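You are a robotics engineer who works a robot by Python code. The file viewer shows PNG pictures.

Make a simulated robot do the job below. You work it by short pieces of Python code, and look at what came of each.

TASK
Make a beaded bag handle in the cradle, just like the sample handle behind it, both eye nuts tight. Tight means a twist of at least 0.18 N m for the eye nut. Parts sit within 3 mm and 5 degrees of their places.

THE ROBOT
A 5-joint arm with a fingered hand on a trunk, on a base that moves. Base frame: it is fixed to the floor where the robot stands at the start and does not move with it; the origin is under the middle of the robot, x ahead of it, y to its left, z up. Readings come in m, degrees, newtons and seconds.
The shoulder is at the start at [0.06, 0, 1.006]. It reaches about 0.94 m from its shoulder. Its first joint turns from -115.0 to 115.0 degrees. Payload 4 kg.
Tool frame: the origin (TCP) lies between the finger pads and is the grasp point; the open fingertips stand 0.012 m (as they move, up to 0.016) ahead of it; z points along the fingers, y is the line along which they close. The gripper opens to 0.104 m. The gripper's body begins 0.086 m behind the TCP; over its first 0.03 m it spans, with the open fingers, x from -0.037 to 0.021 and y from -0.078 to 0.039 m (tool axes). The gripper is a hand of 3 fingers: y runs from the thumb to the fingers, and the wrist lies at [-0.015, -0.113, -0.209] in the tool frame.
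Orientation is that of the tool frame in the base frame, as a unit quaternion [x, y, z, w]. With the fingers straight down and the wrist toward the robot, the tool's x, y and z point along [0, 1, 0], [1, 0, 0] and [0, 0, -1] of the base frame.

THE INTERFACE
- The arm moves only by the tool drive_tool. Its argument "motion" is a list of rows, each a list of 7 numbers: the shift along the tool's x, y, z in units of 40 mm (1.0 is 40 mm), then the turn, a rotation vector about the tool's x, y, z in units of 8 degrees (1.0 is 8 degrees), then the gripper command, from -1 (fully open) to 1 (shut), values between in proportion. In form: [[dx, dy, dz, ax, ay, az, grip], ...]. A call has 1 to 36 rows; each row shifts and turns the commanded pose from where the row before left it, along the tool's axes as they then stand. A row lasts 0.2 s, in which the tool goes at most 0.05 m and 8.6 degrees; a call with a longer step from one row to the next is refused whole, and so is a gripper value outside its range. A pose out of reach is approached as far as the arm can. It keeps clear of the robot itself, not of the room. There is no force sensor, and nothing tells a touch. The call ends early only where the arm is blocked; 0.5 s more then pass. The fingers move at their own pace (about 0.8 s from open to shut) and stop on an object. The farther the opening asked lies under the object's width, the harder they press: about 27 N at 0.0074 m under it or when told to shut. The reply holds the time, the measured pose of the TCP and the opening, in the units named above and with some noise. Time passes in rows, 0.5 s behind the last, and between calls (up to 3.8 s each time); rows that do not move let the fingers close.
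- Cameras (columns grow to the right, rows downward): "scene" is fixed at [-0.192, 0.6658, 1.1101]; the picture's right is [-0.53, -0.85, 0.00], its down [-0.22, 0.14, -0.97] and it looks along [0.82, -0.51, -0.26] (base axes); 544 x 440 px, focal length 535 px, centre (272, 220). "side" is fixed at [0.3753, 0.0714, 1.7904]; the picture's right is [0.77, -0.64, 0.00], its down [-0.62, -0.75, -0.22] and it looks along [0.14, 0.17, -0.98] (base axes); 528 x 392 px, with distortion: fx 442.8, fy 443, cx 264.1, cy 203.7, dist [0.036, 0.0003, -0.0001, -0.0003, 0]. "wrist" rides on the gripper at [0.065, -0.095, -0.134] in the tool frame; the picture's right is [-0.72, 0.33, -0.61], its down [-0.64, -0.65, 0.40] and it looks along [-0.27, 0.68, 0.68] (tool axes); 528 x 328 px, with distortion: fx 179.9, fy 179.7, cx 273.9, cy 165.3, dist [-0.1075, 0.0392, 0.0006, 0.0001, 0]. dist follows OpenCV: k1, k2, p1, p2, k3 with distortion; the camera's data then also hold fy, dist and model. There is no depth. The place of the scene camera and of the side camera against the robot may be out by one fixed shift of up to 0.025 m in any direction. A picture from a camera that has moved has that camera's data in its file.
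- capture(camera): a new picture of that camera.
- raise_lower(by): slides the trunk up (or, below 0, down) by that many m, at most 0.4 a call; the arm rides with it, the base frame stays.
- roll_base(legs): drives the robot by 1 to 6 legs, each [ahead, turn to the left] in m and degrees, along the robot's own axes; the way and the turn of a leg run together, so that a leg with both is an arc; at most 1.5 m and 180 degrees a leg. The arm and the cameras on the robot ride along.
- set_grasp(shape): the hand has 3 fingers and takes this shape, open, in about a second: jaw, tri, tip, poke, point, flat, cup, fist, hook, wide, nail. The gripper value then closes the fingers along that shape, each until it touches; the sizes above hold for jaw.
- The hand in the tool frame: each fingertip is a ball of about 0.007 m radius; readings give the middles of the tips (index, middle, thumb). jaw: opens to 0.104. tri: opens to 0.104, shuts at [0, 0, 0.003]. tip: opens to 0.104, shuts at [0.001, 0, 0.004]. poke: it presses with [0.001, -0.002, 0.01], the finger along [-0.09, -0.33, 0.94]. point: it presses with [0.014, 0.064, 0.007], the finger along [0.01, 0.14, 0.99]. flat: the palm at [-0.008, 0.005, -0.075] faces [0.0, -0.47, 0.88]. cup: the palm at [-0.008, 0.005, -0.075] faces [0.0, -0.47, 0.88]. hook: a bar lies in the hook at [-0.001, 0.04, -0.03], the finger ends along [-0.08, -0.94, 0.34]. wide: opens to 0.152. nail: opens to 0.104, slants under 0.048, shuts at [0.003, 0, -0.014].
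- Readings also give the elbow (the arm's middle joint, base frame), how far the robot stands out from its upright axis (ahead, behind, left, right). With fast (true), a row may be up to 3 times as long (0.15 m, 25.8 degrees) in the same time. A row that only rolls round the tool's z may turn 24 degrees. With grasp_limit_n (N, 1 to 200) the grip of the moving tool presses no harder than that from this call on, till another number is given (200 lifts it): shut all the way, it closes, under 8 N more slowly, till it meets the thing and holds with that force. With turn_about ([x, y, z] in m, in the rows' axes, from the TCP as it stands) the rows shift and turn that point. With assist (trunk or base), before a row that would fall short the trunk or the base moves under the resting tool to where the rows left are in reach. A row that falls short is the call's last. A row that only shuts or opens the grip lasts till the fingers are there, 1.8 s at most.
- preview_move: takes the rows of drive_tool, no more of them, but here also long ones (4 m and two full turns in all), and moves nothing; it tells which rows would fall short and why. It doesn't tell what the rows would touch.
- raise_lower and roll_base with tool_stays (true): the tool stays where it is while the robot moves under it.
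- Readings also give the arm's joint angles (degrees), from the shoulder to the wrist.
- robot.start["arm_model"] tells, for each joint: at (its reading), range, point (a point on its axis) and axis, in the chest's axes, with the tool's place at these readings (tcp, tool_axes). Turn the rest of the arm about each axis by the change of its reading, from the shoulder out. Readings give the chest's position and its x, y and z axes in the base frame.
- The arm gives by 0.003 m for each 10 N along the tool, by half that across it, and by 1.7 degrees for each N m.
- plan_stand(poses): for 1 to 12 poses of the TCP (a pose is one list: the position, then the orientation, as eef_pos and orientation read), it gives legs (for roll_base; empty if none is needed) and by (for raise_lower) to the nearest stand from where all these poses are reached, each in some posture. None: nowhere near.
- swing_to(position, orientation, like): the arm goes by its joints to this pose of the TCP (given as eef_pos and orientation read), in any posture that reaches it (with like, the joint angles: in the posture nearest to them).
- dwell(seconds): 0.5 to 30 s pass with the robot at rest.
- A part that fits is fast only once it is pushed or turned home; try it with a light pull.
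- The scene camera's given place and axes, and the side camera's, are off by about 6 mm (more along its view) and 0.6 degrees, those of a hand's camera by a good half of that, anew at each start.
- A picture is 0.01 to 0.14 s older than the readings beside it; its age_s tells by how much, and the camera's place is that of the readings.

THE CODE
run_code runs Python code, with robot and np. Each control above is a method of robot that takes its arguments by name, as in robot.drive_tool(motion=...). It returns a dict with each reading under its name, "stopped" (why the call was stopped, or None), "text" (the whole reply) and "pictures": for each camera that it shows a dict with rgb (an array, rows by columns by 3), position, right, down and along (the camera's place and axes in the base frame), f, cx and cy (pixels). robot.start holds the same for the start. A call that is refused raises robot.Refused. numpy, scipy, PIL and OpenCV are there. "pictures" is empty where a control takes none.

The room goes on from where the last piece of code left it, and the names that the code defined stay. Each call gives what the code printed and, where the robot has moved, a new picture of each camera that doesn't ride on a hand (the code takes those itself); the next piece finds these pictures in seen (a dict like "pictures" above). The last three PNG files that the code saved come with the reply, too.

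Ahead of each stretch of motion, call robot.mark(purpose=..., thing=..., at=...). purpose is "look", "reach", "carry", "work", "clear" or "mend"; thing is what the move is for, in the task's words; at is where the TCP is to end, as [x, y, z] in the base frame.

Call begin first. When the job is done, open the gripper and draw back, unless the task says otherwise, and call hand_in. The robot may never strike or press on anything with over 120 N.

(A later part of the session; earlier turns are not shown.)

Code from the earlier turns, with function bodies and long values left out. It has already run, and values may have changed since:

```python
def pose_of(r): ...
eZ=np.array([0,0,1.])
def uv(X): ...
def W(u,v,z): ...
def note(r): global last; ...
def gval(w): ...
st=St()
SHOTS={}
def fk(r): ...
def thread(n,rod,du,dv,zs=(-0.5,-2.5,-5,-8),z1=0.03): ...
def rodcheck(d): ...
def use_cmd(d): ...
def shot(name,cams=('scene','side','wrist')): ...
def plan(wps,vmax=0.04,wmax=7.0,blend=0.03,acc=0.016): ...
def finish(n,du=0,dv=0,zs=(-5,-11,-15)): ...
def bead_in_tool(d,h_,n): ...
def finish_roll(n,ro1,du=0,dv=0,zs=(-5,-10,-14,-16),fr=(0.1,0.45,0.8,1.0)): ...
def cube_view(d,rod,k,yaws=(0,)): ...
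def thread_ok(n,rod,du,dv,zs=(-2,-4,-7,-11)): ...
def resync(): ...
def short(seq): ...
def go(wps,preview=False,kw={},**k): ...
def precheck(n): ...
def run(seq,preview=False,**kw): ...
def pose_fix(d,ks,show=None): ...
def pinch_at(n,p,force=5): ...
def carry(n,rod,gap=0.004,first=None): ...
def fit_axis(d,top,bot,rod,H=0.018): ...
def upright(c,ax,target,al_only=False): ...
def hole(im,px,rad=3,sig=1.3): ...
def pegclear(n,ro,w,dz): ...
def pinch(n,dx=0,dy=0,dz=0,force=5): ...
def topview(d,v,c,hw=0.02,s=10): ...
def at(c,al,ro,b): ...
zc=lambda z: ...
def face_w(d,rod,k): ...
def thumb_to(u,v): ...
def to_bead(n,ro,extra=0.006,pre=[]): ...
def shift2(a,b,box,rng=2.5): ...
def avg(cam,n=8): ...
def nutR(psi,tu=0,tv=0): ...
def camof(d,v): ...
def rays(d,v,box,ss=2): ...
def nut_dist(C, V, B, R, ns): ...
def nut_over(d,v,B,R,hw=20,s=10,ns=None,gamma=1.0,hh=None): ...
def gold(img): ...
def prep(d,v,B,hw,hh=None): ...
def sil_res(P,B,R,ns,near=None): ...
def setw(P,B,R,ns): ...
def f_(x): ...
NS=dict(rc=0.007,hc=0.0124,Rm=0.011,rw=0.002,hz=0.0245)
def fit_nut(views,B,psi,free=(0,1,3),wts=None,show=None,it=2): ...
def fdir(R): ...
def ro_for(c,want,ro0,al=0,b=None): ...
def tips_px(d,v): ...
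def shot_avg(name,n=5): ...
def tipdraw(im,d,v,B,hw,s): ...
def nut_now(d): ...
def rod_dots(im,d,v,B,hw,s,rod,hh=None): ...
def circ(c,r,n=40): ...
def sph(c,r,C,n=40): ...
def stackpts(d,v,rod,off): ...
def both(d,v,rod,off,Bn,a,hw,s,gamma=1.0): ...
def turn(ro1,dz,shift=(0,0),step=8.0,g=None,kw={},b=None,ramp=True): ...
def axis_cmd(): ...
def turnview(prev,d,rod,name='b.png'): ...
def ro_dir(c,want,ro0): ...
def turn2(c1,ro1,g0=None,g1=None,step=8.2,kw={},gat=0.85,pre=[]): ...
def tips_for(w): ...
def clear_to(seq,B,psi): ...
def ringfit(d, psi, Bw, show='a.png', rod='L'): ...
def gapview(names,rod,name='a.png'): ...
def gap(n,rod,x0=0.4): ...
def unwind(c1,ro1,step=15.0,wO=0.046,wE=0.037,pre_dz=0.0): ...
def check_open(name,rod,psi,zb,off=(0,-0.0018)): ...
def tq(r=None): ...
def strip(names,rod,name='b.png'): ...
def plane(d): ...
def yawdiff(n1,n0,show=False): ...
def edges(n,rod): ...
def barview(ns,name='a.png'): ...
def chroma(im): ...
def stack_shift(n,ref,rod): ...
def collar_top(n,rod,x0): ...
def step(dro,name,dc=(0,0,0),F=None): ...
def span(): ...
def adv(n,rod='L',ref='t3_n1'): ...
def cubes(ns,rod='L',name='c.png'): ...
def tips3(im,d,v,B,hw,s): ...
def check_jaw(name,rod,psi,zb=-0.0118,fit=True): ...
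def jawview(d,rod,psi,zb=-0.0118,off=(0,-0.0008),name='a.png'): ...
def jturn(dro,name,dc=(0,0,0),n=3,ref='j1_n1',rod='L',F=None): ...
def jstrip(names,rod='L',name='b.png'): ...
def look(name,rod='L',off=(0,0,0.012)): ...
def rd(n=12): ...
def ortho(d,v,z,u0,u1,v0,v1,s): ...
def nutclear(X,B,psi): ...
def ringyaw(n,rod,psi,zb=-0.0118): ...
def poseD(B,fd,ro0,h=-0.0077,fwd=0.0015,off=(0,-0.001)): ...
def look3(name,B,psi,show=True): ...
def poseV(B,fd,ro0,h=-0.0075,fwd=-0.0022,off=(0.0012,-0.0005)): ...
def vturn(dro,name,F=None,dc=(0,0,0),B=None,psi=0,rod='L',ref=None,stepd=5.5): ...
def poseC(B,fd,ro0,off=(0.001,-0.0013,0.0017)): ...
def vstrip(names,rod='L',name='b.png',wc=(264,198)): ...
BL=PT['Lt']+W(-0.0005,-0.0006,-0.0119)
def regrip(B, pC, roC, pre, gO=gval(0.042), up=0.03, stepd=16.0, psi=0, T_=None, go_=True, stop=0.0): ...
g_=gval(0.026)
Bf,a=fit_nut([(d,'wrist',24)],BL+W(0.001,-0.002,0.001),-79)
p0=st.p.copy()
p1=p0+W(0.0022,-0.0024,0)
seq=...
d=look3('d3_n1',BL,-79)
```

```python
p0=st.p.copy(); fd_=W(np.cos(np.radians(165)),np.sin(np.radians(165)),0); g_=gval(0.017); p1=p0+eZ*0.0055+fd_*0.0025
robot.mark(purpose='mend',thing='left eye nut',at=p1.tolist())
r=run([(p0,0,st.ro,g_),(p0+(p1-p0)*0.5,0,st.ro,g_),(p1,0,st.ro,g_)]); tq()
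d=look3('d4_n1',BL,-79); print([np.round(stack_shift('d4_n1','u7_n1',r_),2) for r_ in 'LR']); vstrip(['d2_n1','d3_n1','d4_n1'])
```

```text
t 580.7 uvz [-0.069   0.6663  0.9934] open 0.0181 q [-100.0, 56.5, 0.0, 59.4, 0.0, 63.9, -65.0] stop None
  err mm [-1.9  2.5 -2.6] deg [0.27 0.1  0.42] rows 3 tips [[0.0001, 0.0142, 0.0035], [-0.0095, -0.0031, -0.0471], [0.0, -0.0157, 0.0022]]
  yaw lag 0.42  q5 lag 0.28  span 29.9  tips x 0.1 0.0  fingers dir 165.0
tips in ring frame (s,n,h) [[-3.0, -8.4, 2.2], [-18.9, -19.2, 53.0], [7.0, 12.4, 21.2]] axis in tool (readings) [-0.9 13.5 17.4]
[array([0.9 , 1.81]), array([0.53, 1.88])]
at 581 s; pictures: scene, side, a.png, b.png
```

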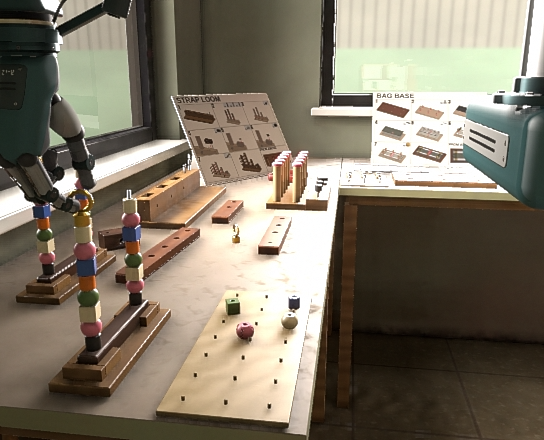

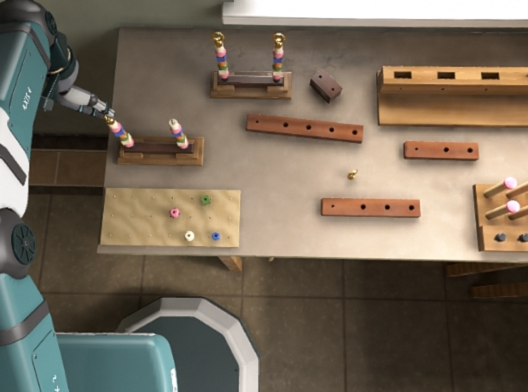

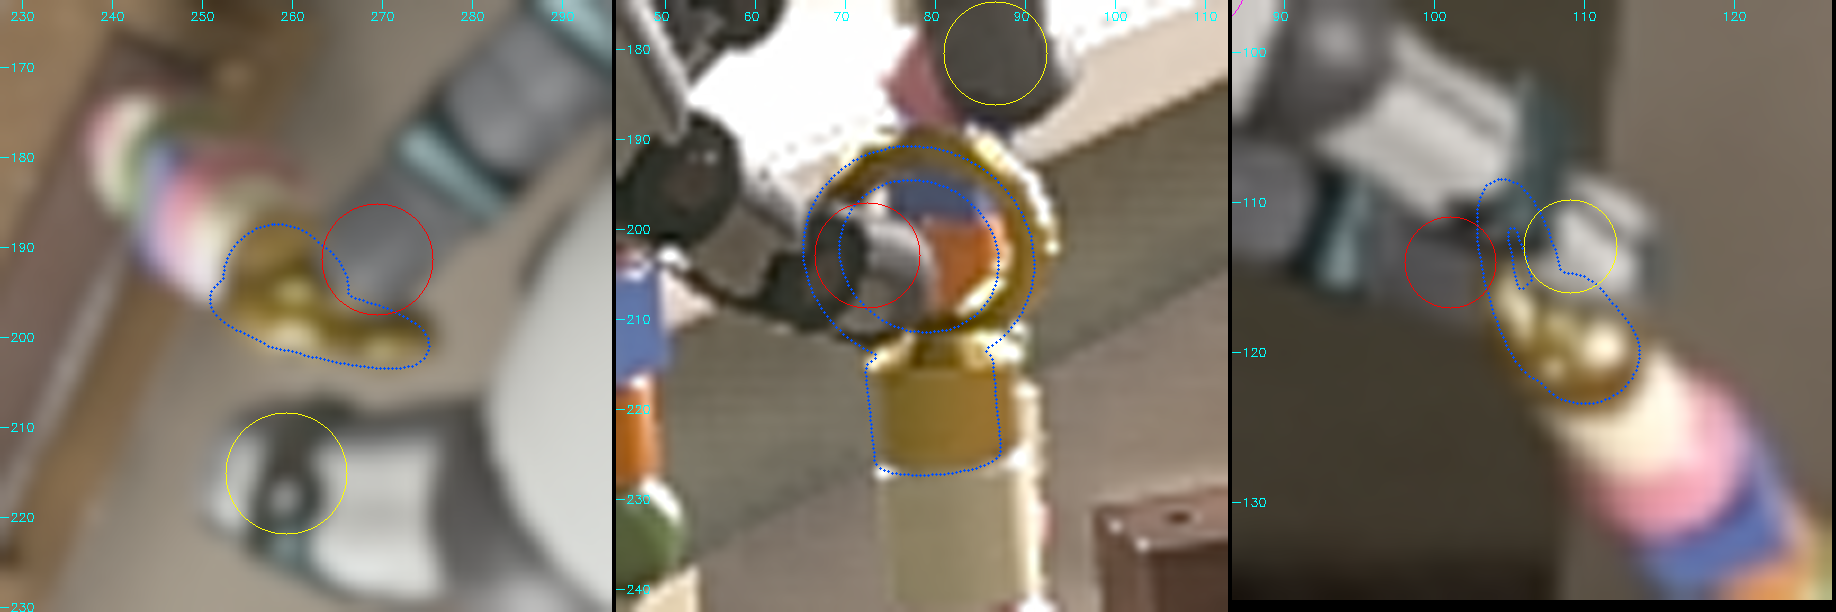

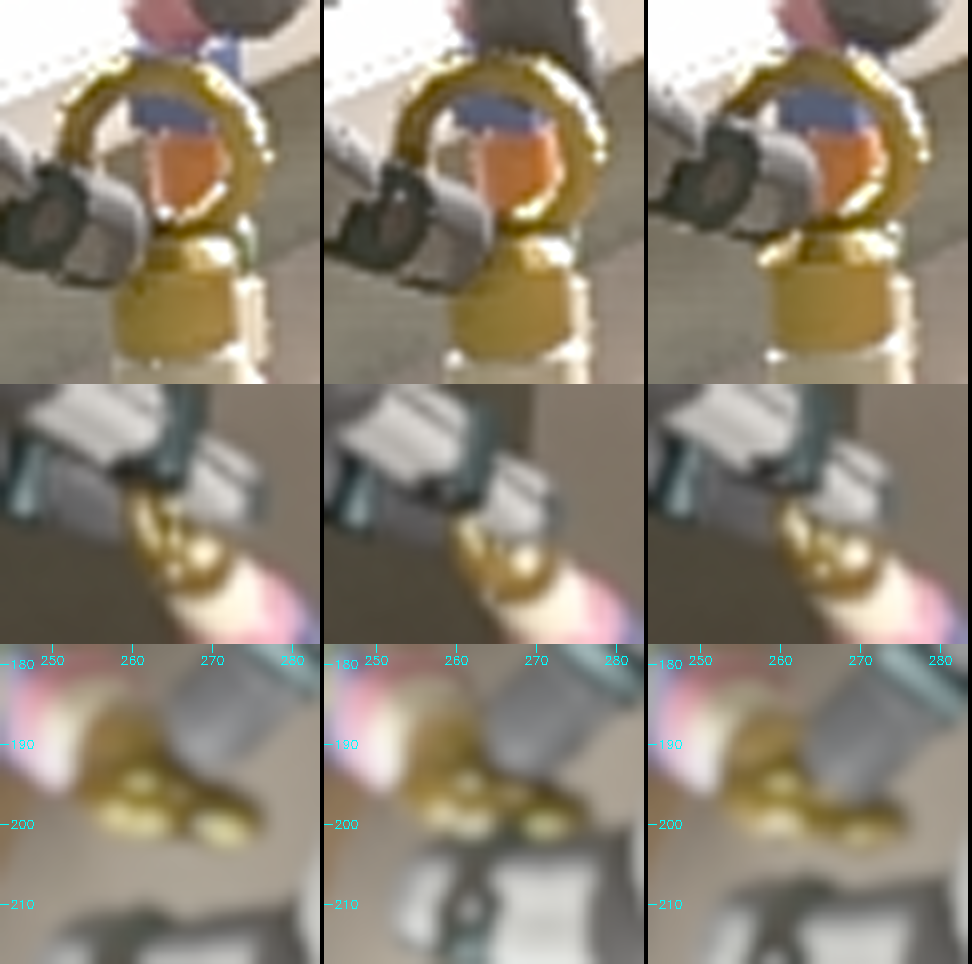

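```python
p0=st.p.copy(); p1=p0+W(0.001,-0.0018,-0.0055); robot.mark(purpose='work',thing='left eye nut',at=p1.tolist())
seq=[(p0+(p1-p0)*x,0,st.ro,g_) for x,g_ in[(0.35,st.g),(0.6,gval(0.010)),(0.85,gval(0.004)),(1,1.0),(1,1.0)]]
r=run(seq,grasp_limit_n=7); tq()
d=look3('d5_n1',BL,-79); print([np.round(stack_shift('d5_n1','u7_n1',r_),2) for r_ in 'LR']); vstrip(['c1_n1','d4_n1','d5_n1'])
```

```text
t 582.2 uvz [-0.0693  0.6626  0.9899] open 0.0161 q [-100.1, 56.2, 0.0, 60.5, 0.0, 63.0, -65.0] stop None
  err mm [-3.2  0.6 -0.6] deg [0.37 0.05 0.51] rows 5 tips [[0.0006, 0.0109, 0.0028], [-0.0091, -0.0031, -0.0556], [-0.0005, -0.013, 0.0025]]
  yaw lag 0.51  q5 lag 0.28  span 23.9  tips x 0.6 -0.5  fingers dir 165.0
tips in ring frame (s,n,h) [[1.9, -7.6, 1.3], [-17.3, -24.9, 56.3], [9.2, 9.9, 15.9]] axis in tool (readings) [-4.5 12.  14.2]
[array([2.06, 5.16]), array([0.75, 5.49])]
at 582 s; pictures: scene, side, a.png, b.png
```

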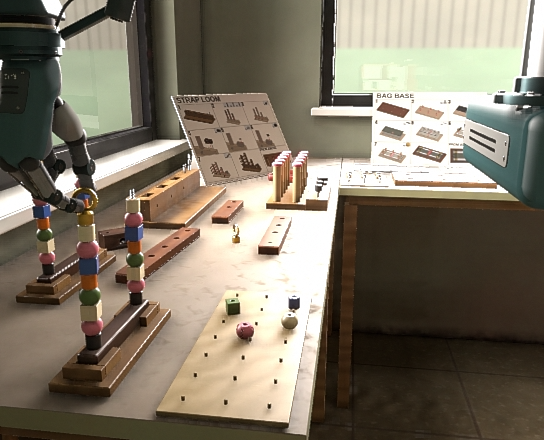

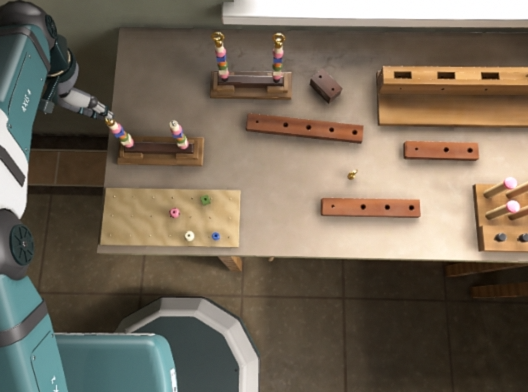

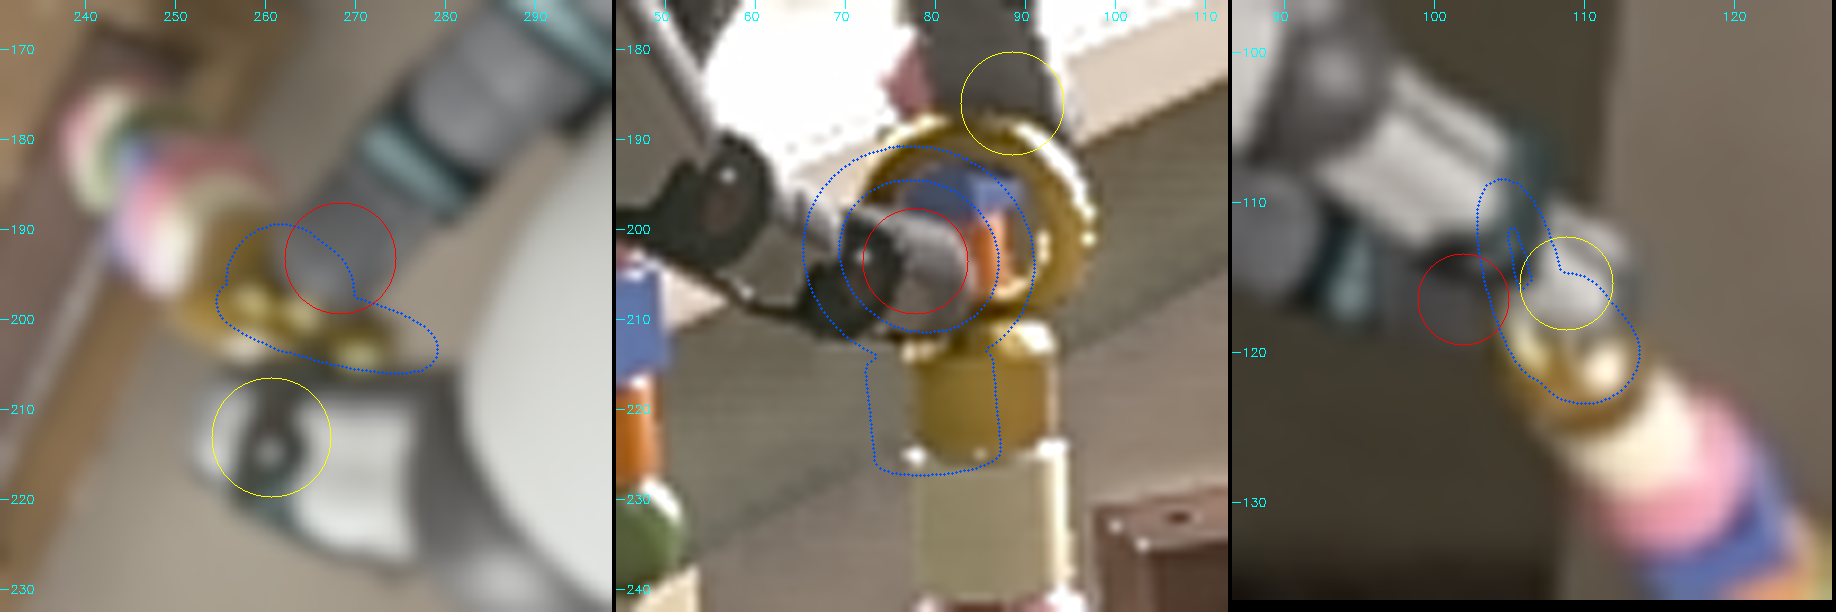

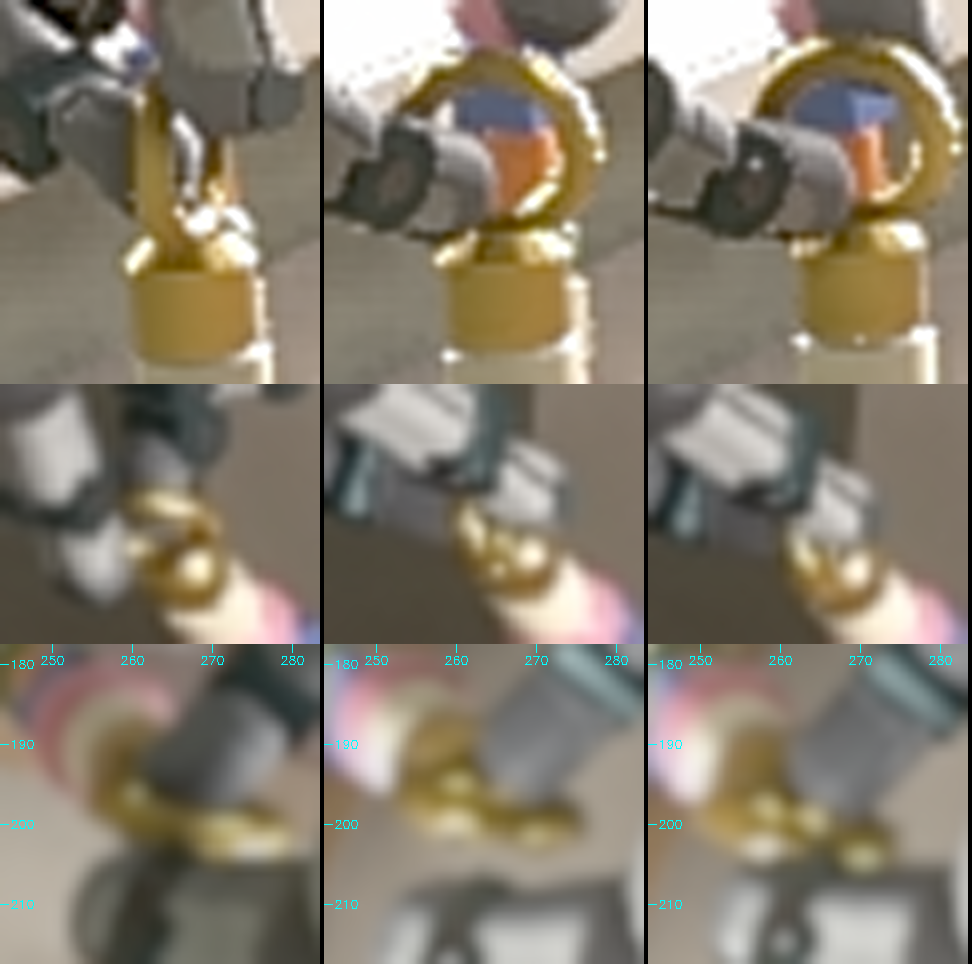

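```python
bV2=np.array([0.0,0.005,0.007])
d=vturn(12,'d6_n1',F=18,dc=(0,4.0,-0.5),psi=-79,stepd=4); vstrip(['c2_n1','d5_n1','d6_n1'])
```

```text
t 583.3 uvz [-0.0669  0.6676  0.9892] open 0.0134 q [-99.4, 58.2, 0.0, 56.8, 0.0, 64.7, -53.2] stop None
  err mm [-0.8  1.6 -0.8] deg [ 0.34 -0.06  0.49] rows 4 tips [[0.0019, 0.01, 0.0036], [-0.0096, -0.0026, -0.0597], [-0.0031, -0.0116, 0.0018]]
  yaw lag 0.49  q5 lag 0.48  span 21.6  tips x 1.9 -3.1  fingers dir 152.3
tips in ring frame (s,n,h) [[-2.1, -3.4, 0.5], [-28.6, -18.1, 58.6], [4.1, 12.3, 14.9]] axis in tool (readings) [ 1.4 12.2 13.2]
[array([4.17, 4.2 ]), array([1.6 , 5.01])]
at 584 s; pictures: scene, side, a.png, b.png
```

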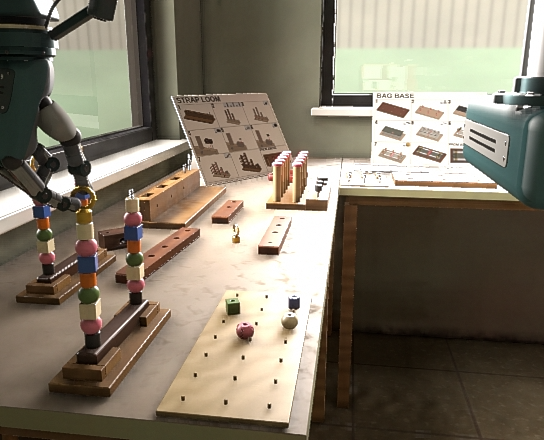

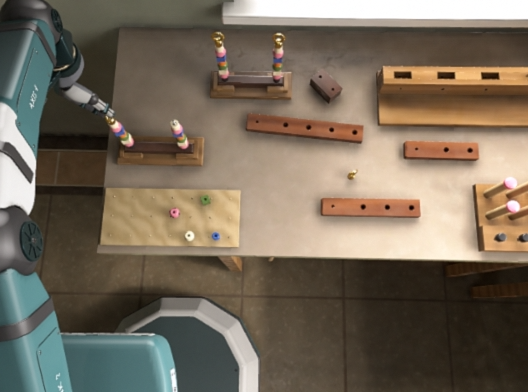

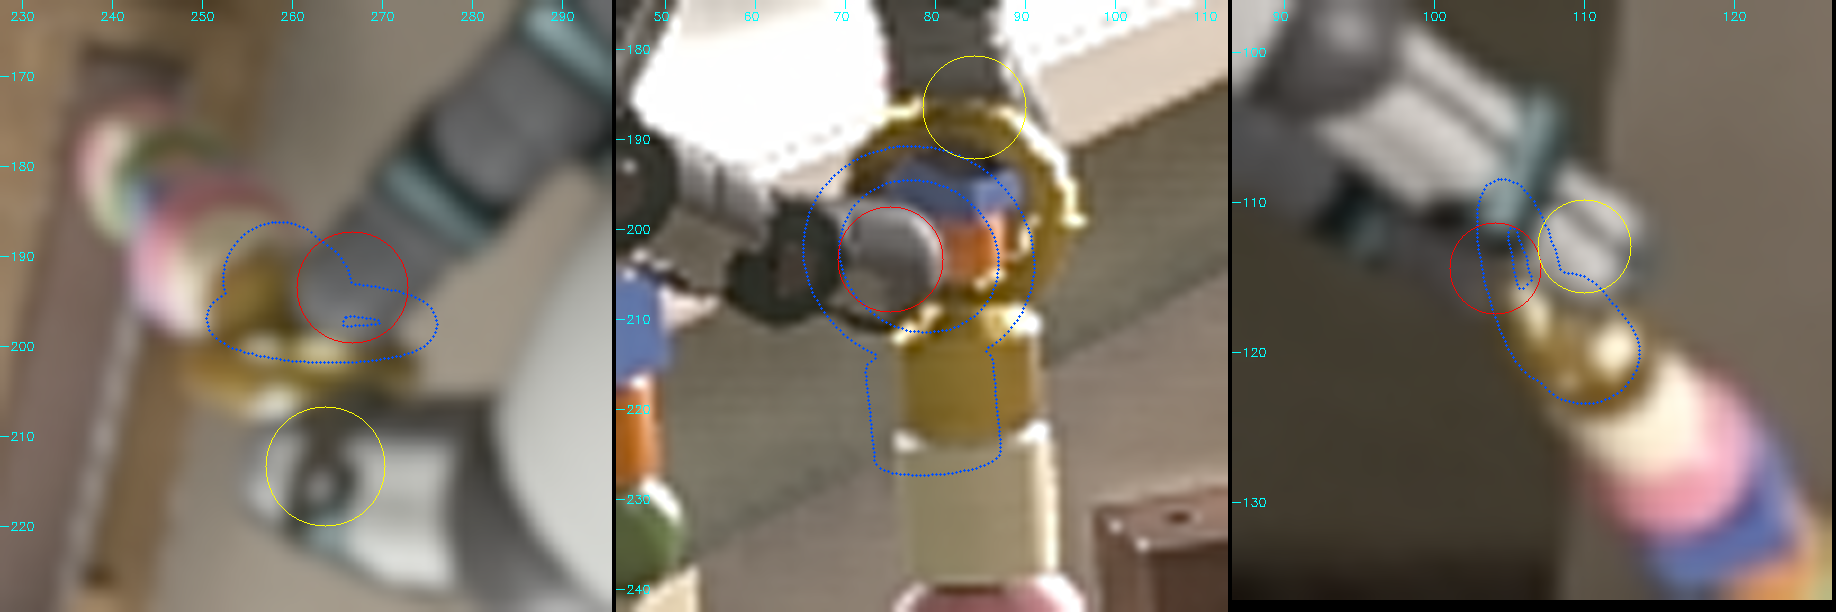

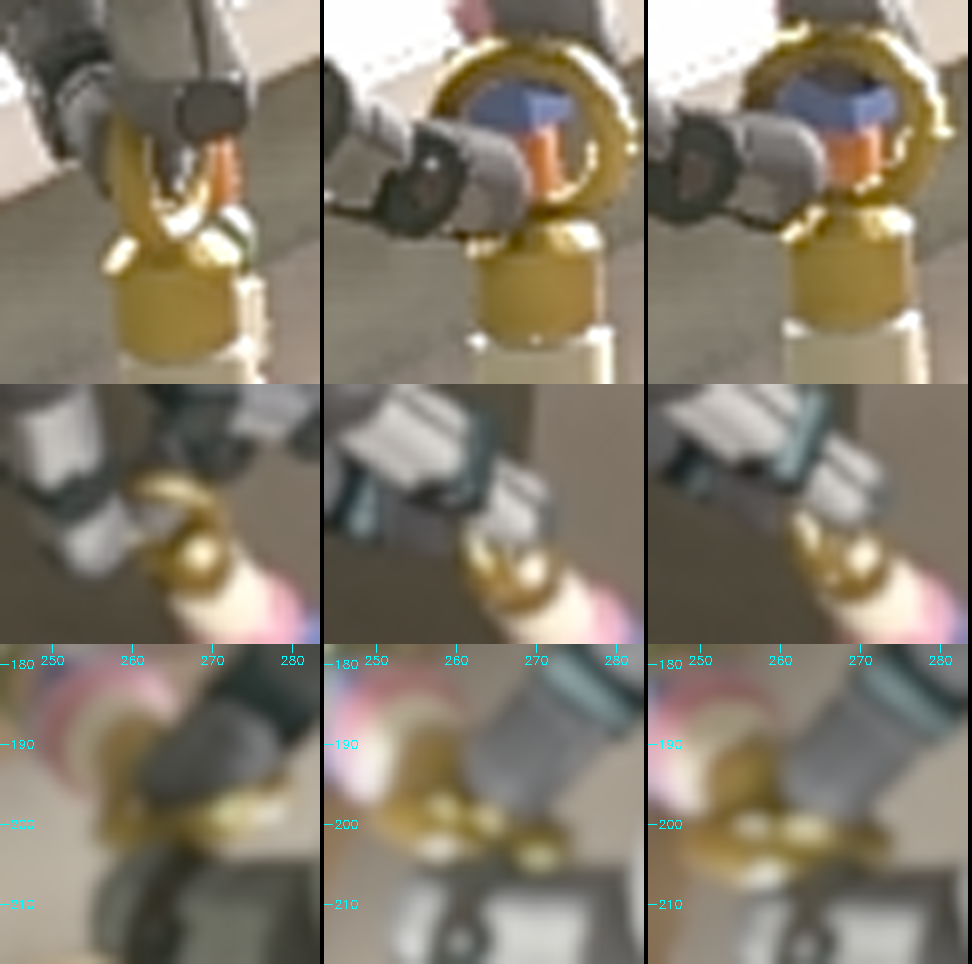

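```python
bC=np.array([-0.0035,0.0102,0.0073])
pC,roC=poseC(BL,147,-48,off=(0.0012,-0.0015,0.0017)); gO=gval(0.034); p0=st.p.copy(); p1=p0+W(-0.0035,0.0035,-0.004); ro0=st.ro
seq=[(p0+(p1-p0)*0.5,0,ro0,1.0),(p1,0,ro0,1.0),(p1,0,ro0,gval(0.04)),(p1+eZ*0.002,0,ro0,gval(0.04))]
for x,z in[(0.2,0.5),(0.6,0.9),(0.9,1),(1,1)]:
    p_=p1+(pC-p1)*x; p_[2]=p1[2]+0.002+(pC[2]-p1[2]-0.002)*z; seq.append((p_,0,ro0+(roC-ro0)*x,gval(0.04) if x<0.8 else gO))
print(np.round(uv(pC-p0)*1000,1),roC,short(seq))
robot.mark(purpose='mend',thing='left eye nut',at=pC.tolist())
r=run(seq); tq()
d=look3('d7_n1',BL,-79); print([np.round(stack_shift('d7_n1','u7_n1',r_),2) for r_ in 'LR'])
Bf,a=fit_nut([(d,'wrist',24)],BL+W(0.001,-0.002,0.001),-79); print('ring centre in tool (wrist camera)',np.round(st.R.T@(Bf+eZ*NS['hz']-st.p)*1000,1),'readings',np.round(st.R.T@(BL+eZ*NS['hz']-pose_of(last)[0])*1000,1))
vstrip(['c0_n1','d4_n1','d7_n1'])
```

```text
[-0.6 -5.3  3.6] -47.57317770019097 None
t 586.2 uvz [-0.0674  0.6621  0.9925] open 0.0326 q [-99.1, 57.3, 0.0, 58.0, 0.0, 64.5, -47.7] stop None
  err mm [-0.7  1.4 -1. ] deg [ 0.13  0.06 -0.05] rows 8 tips [[-0.0009, 0.0241, 0.004], [-0.0093, -0.0037, -0.0468], [-0.0001, -0.0241, 0.0031]]
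  yaw lag -0.05  q5 lag 0.13  span 48.2  tips x -0.9 -0.1  fingers dir 147.0
tips in ring frame (s,n,h) [[-7.0, -10.8, -5.0], [-18.9, -11.0, 52.3], [19.9, 16.0, 24.7]] axis in tool (readings) [-3.3 16.1 14.4]
[array([0.33, 0.26]), array([0.28, 1.34])]
nut [-0.0675  0.6638  0.9563] yaw,tilt [-83.1   0.    0. ] mse 0.348
ring centre in tool (wrist camera) [-2.1  9.5  8.7] readings [-3.3 11.   7.6]
at 586 s; pictures: scene, side, a.png, b.png
```

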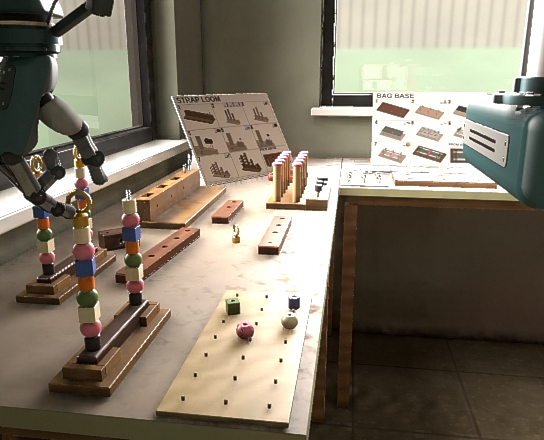

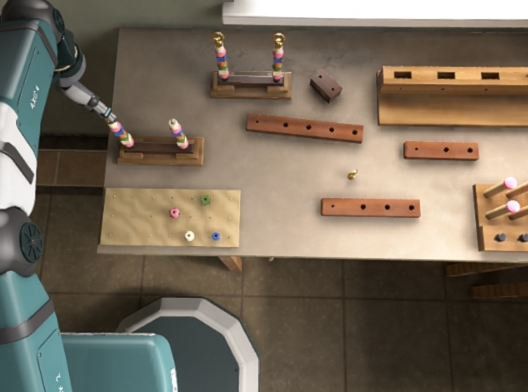

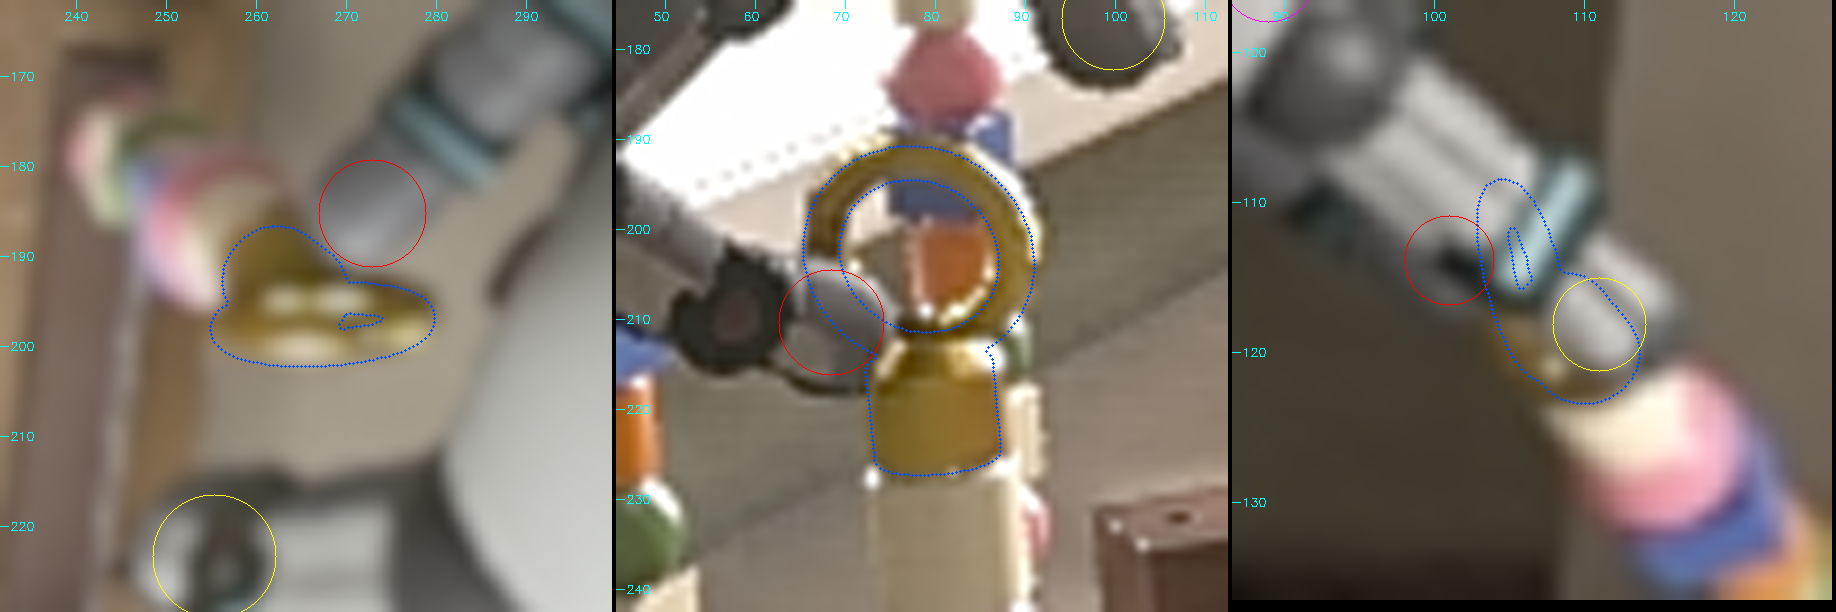

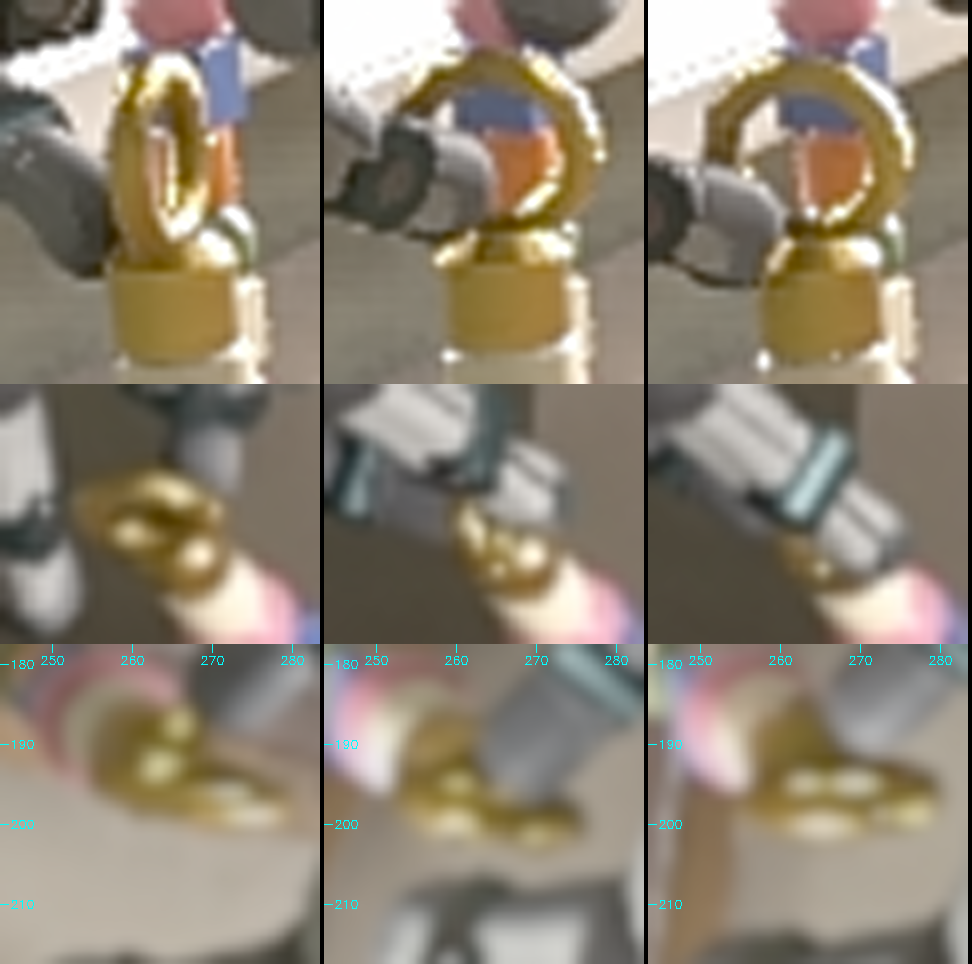

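```python
print(st.p,st.al,st.ro,st.g,uv(st.p))
d=look3('e0',BL,-82)
print(last['text'])
from PIL import Image
Image.fromarray(np.uint8(np.clip(d['scene'],0,255))).resize((1088,880)).save('b.png')
Image.fromarray(np.uint8(np.clip(d['wrist'],0,255))).resize((1056,656)).save('c.png')
```

```text
[0.38124189 0.54375837 0.99351569] 0 -47.57317770019097 0.34615384615384603 [-0.0667047   0.6607337   0.99351569]
tips in ring frame (s,n,h) [[-6.5, -11.1, -5.0], [-18.3, -11.9, 52.3], [19.0, 17.0, 24.7]] axis in tool (readings) [-3.3 16.1 14.4]
t: 586.2
eef_pos: [0.3816, 0.5453, 0.9925]
orientation: [-0.133, 0.939, -0.313, 0.045]
opening: 0.0326
shape: tip
fingertips: [[-0.0009, 0.0241, 0.004], [-0.0093, -0.0037, -0.0468], [-0.0001, -0.0241, 0.0031]]
joint angles: [-99.1, 57.3, 0.0, 58.0, 0.0, 64.5, -47.7]
elbow: [0.2081, 0.2961, 1.3463]
joints allow a turn about the tool's z of: [0.0, 0.0]
trunk travel left (down, up): [-0.707, 0.283]
robot x, y, heading: [0.0053, 0.0719, -40.8]
stands out: [0.286, 0.286, 0.681, 0.326]
chest position: [0.005, 0.0732, 1.193]
chest axes: [[0.7601, -0.6498, 0.0], [0.6498, 0.7601, -0.0003], [0.0002, 0.0002, 1.0]]
at 586 s; pictures: a.png, b.png, c.png
```

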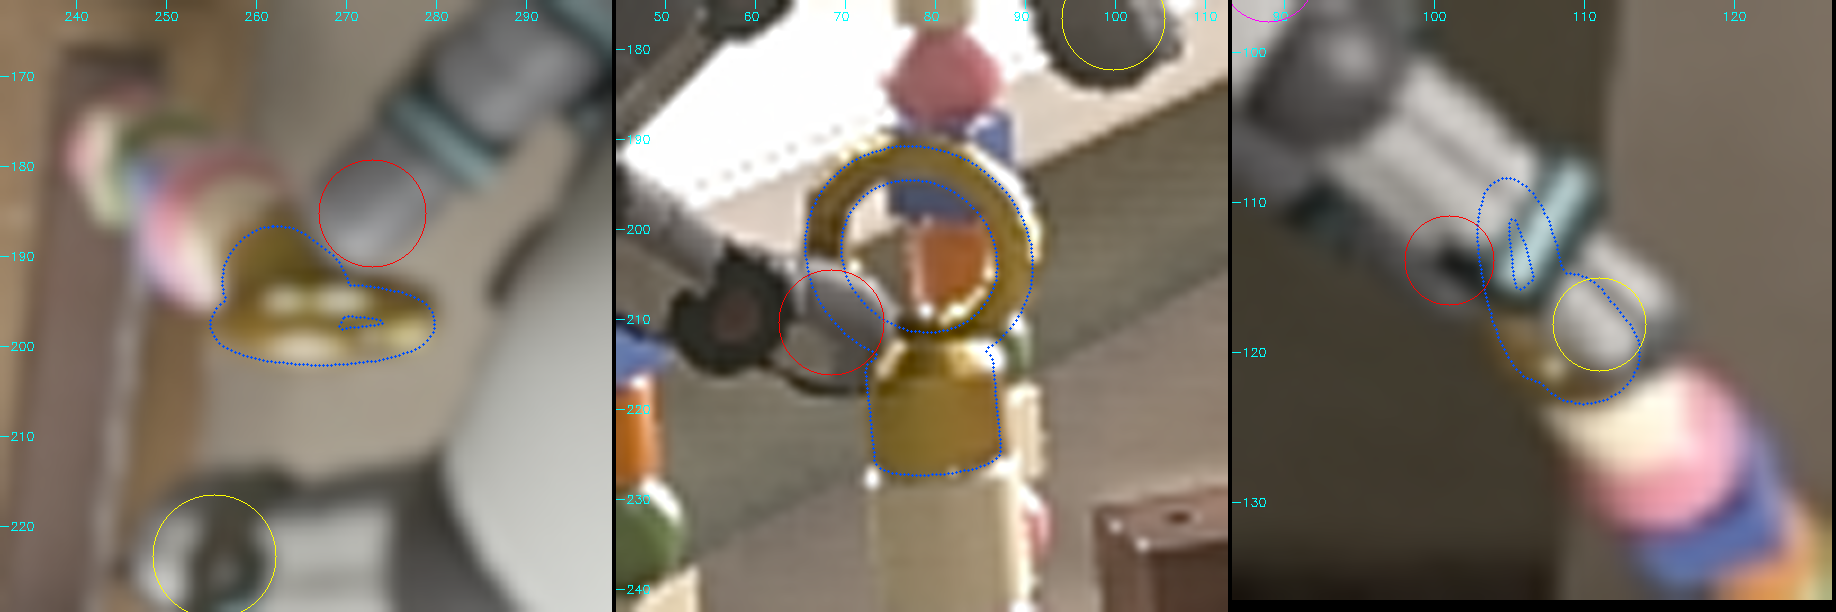

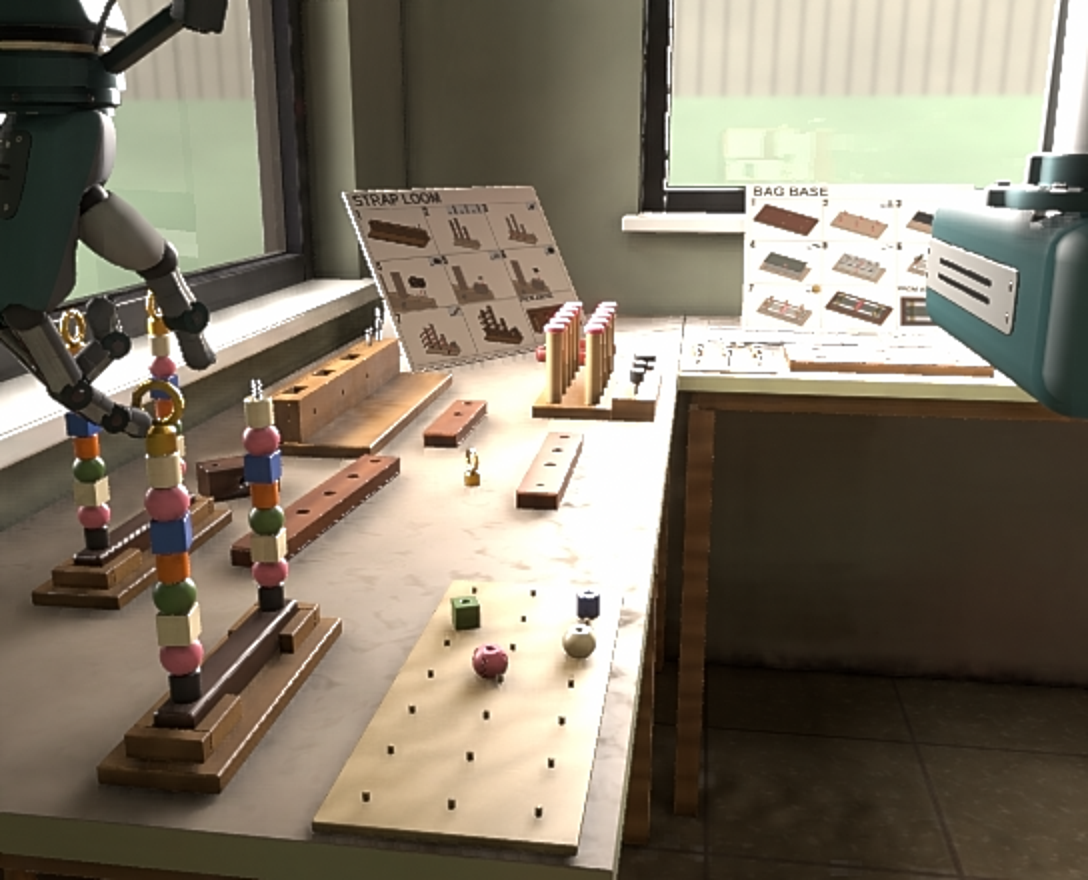

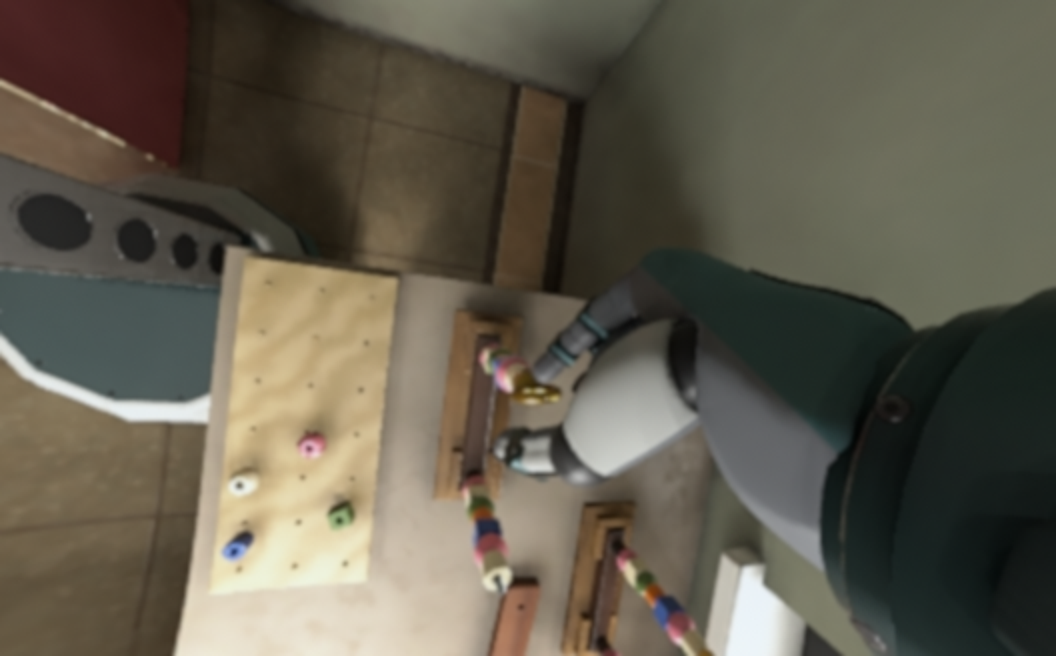

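```python
p0=st.p.copy(); ro=st.ro
robot.mark(purpose="work",thing="left eye nut",at=(p0-eZ*0.0023).tolist())
seq=[(p0,0,ro,gval(0.020)),(p0-eZ*0.0008,0,ro,gval(0.011)),(p0-eZ*0.0018,0,ro,gval(0.005)),(p0-eZ*0.0023,0,ro,1.0),(p0-eZ*0.0023,0,ro,1.0)]
r=run(seq,grasp_limit_n=10); tq()
d=look3('e1',BL,-82); print([np.round(stack_shift('e1','u7_n1',r_),2) for r_ in 'LR'])
vstrip(['e0','e1'])
```

```text
t 588.3 uvz [-0.0664  0.6624  0.9904] open 0.0142 q [-99.1, 57.4, 0.0, 58.0, 0.0, 64.3, -47.7] stop None
  err mm [ 0.3  1.7 -0.8] deg [ 0.13  0.06 -0.05] rows 5 tips [[0.0013, 0.009, 0.0019], [-0.0094, -0.0031, -0.0556], [-0.0002, -0.0102, 0.0023]]
  yaw lag -0.05  q5 lag 0.13  span 19.2  tips x 1.3 -0.2  fingers dir 147.0
tips in ring frame (s,n,h) [[2.2, -3.3, 3.6], [-22.3, -15.1, 56.8], [11.2, 9.4, 14.9]] axis in tool (readings) [-2.5 15.4 12.2]
[array([0.22, 0.49]), array([0.42, 1.36])]
at 588 s; pictures: scene, side, a.png, b.png
```

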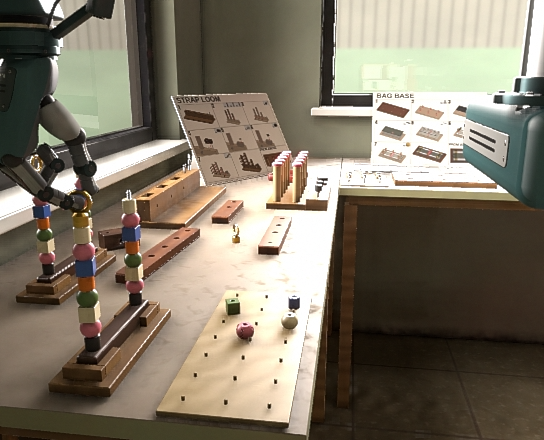

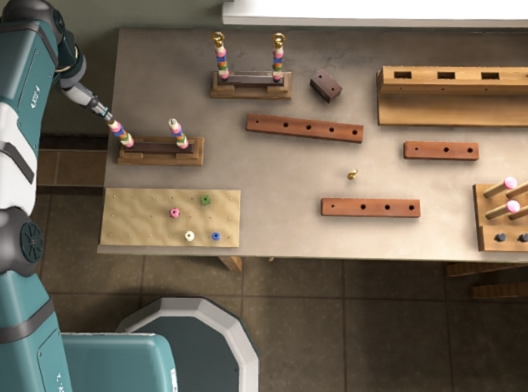

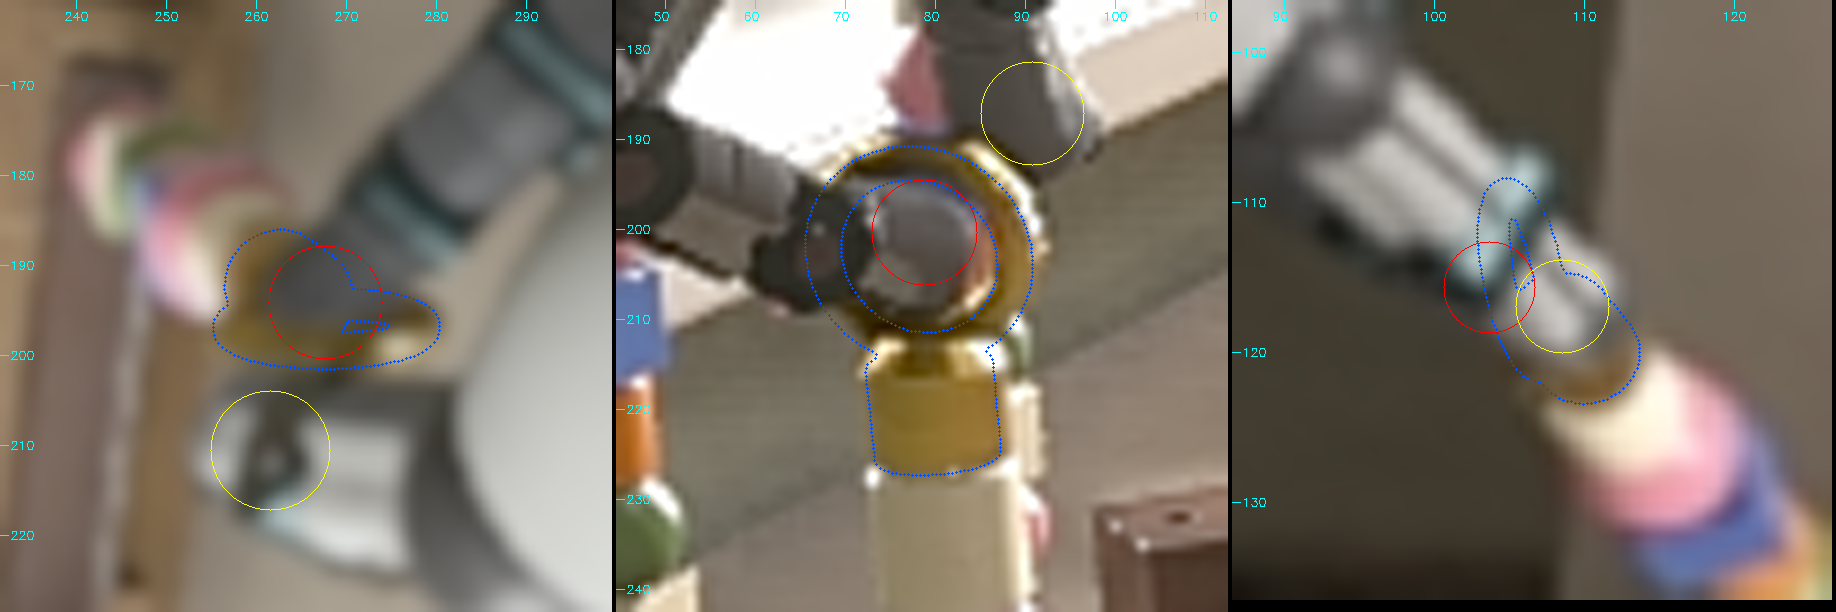

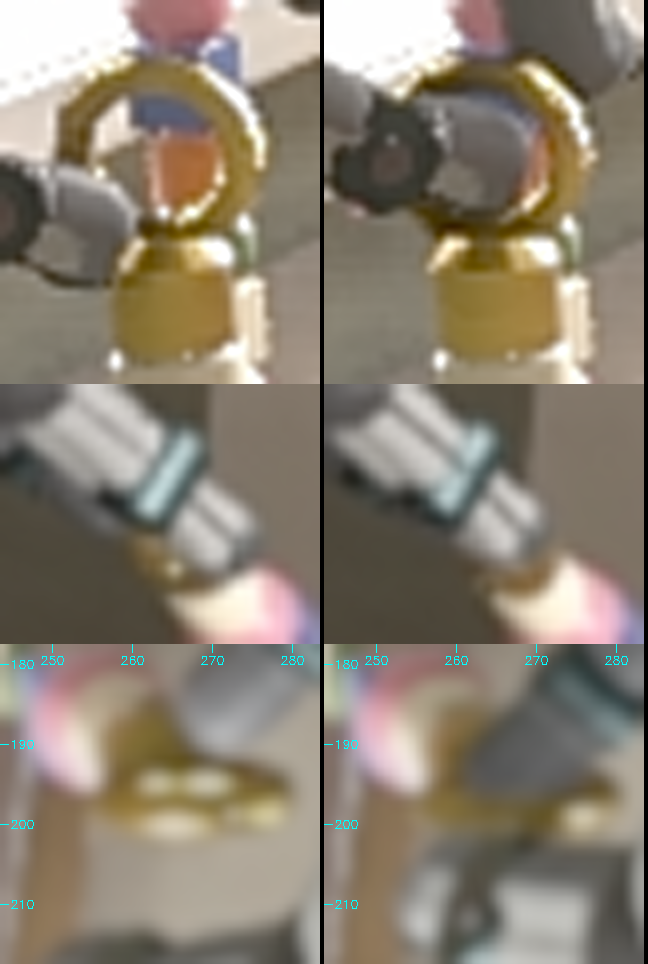

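```python
for n in ['e0','e1']: print(n,[np.round(stack_shift(n,'u7_n1',r_),2) for r_ in 'LR'])
print([k for k in SHOTS.keys()][-60:])
names=[k for k in SHOTS if k.startswith('c') and k.endswith('_n1')]
print(names)
for k in names:
    print(k, {kk:(type(v).__name__) for kk,v in SHOTS[k].items()}) ; break
```

```text
e0 [array([0.33, 0.3 ]), array([0.28, 1.34])]
e1 [array([0.22, 0.49]), array([0.42, 1.36])]
['s24_n1', 's25_n1', 's26_n1', 's27_n1', 's28_n1', 'm2_n1', 'u6_n1', 'u7_n1', 'g7_n1', 'g8_n1', 'm3_n1', 'j0_n1', 'j1_n1', 'j2_n1', 'j3_n1', 'j4_n1', 'j5_n1', 'j6_n1', 'k0_n1', 'k1_n1', 'k2_n1', 'k3_n1', 'k3b_n1', 'k4_n1', 'k5_n1', 'k6_n1', 'k7_n1', 'k8_n1', 'k9_n1', 'q0_n1', 'q1_n1', 'q2_n1', 'q3_n1', 'q4_n1', 'q5_n1', 'q6_n1', 'q7_n1', 'v0_n1', 'v1_n1', 'v2_n1', 'v3_n1', 'v4_n1', 'c0_n1', 'c1_n1', 'c2_n1', 'c3_n1', 'c4_n1', 'c5_n1', 'c6_n1', 'c7_n1', 'd0_n1', 'd1_n1', 'd2_n1', 'd3_n1', 'd4_n1', 'd5_n1', 'd6_n1', 'd7_n1', 'e0', 'e1']
['c0_n1', 'c1_n1', 'c2_n1', 'c3_n1', 'c4_n1', 'c5_n1', 'c6_n1', 'c7_n1']
c0_n1 {'r': 'dict', 'cmd': 'tuple', 'scene': 'ndarray', 'side': 'ndarray', 'wrist': 'ndarray', 'wcam': 'tuple', 'wcam_read': 'tuple'}
at 588 s; pictures: none, as the robot has not moved
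```

```python
for k in names+['e0','e1']:
    r=SHOTS[k]['r']; pm,Rm=pose_of(r); pc,Rc=SHOTS[k]['cmd']; T=np.array(r['fingertips'])*1000
    print(k,'fd %.1f'%fdir(Rc),'ringc in tool',np.round(Rc.T@(BL+eZ*0.0245-pm)*1000,1),'cmd',np.round(Rc.T@(BL+eZ*0.0245-pc)*1000,1),'idx',T[0].round(1),'th',T[2].round(1),np.round(stack_shift(k,'u7_n1','L'),1))
vstrip(names)
```

```text
c0_n1 fd 67.0 ringc in tool [ 0.8 13.5  7.2] cmd [ 0.9 13.5  6.7] idx [-0.7 26.9  4.2] th [  0.9 -27.1   3.2] [0.  1.8]
c1_n1 fd 67.0 ringc in tool [ 1.1 11.3  4.5] cmd [ 1.2 11.3  4. ] idx [0.7 7.5 1.6] th [  0.1 -12.5   2.5] [-0.2  3.9]
c2_n1 fd 42.3 ringc in tool [1.6 8.9 6.3] cmd [1.8 8.8 5.9] idx [2.5 6.5 0.9] th [ -2.3 -10.1   0.6] [0.2 1.9]
c3_n1 fd 22.1 ringc in tool [1.8 7.6 7.2] cmd [2.  7.5 6.9] idx [2.  3.8 1.6] th [-3.  -9.4  2.8] [0.2 1.9]
c4_n1 fd 4.4 ringc in tool [1.1 7.  7.7] cmd [1.4 6.8 7.4] idx [2.  3.8 1.6] th [-3.8 -8.8  1.9] [0.2 1. ]
c5_n1 fd -20.7 ringc in tool [0.2 6.4 8.2] cmd [0.5 6.1 7.9] idx [2.  3.8 1.6] th [-3.1 -8.9  1.7] [0.7 0.9]
c6_n1 fd -45.4 ringc in tool [-0.9  6.   8. ] cmd [-0.7  5.5  7.8] idx [2.8 3.7 1.7] th [ -2.1 -10.    2. ] [0.9 0.4]
c7_n1 fd -69.9 ringc in tool [-2.5  6.   8. ] cmd [-2.4  5.5  7.8] idx [5.9 2.2 2.5] th [11.9 -1.1 -1.5] [ 0.1 -0.1]
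e0 fd 147.0 ringc in tool [-3.9 12.8  8. ] cmd [-4.1 12.7  7.6] idx [-0.9 24.1  4. ] th [ -0.1 -24.1   3.1] [0.3 0.3]
e1 fd 147.0 ringc in tool [-3.9 11.4  6.1] cmd [-4.1 11.3  5.7] idx [1.3 9.  1.9] th [ -0.2 -10.2   2.3] [0.2 0.5]
at 588 s; pictures: none, as the robot has not moved
```

```python
print(SHOTS['e1']['r']['eef_pos'],last['eef_pos'],st.p)
c=robot.capture(camera='wrist'); print(c['text'])
```

```text
[0.3814379140911186, 0.5439854665089336, 0.9916156882892686] [0.3826, 0.5448, 0.9904] [0.38124189 0.54375837 0.99121569]
taken
at 588 s; pictures: none, as the robot has not moved
```

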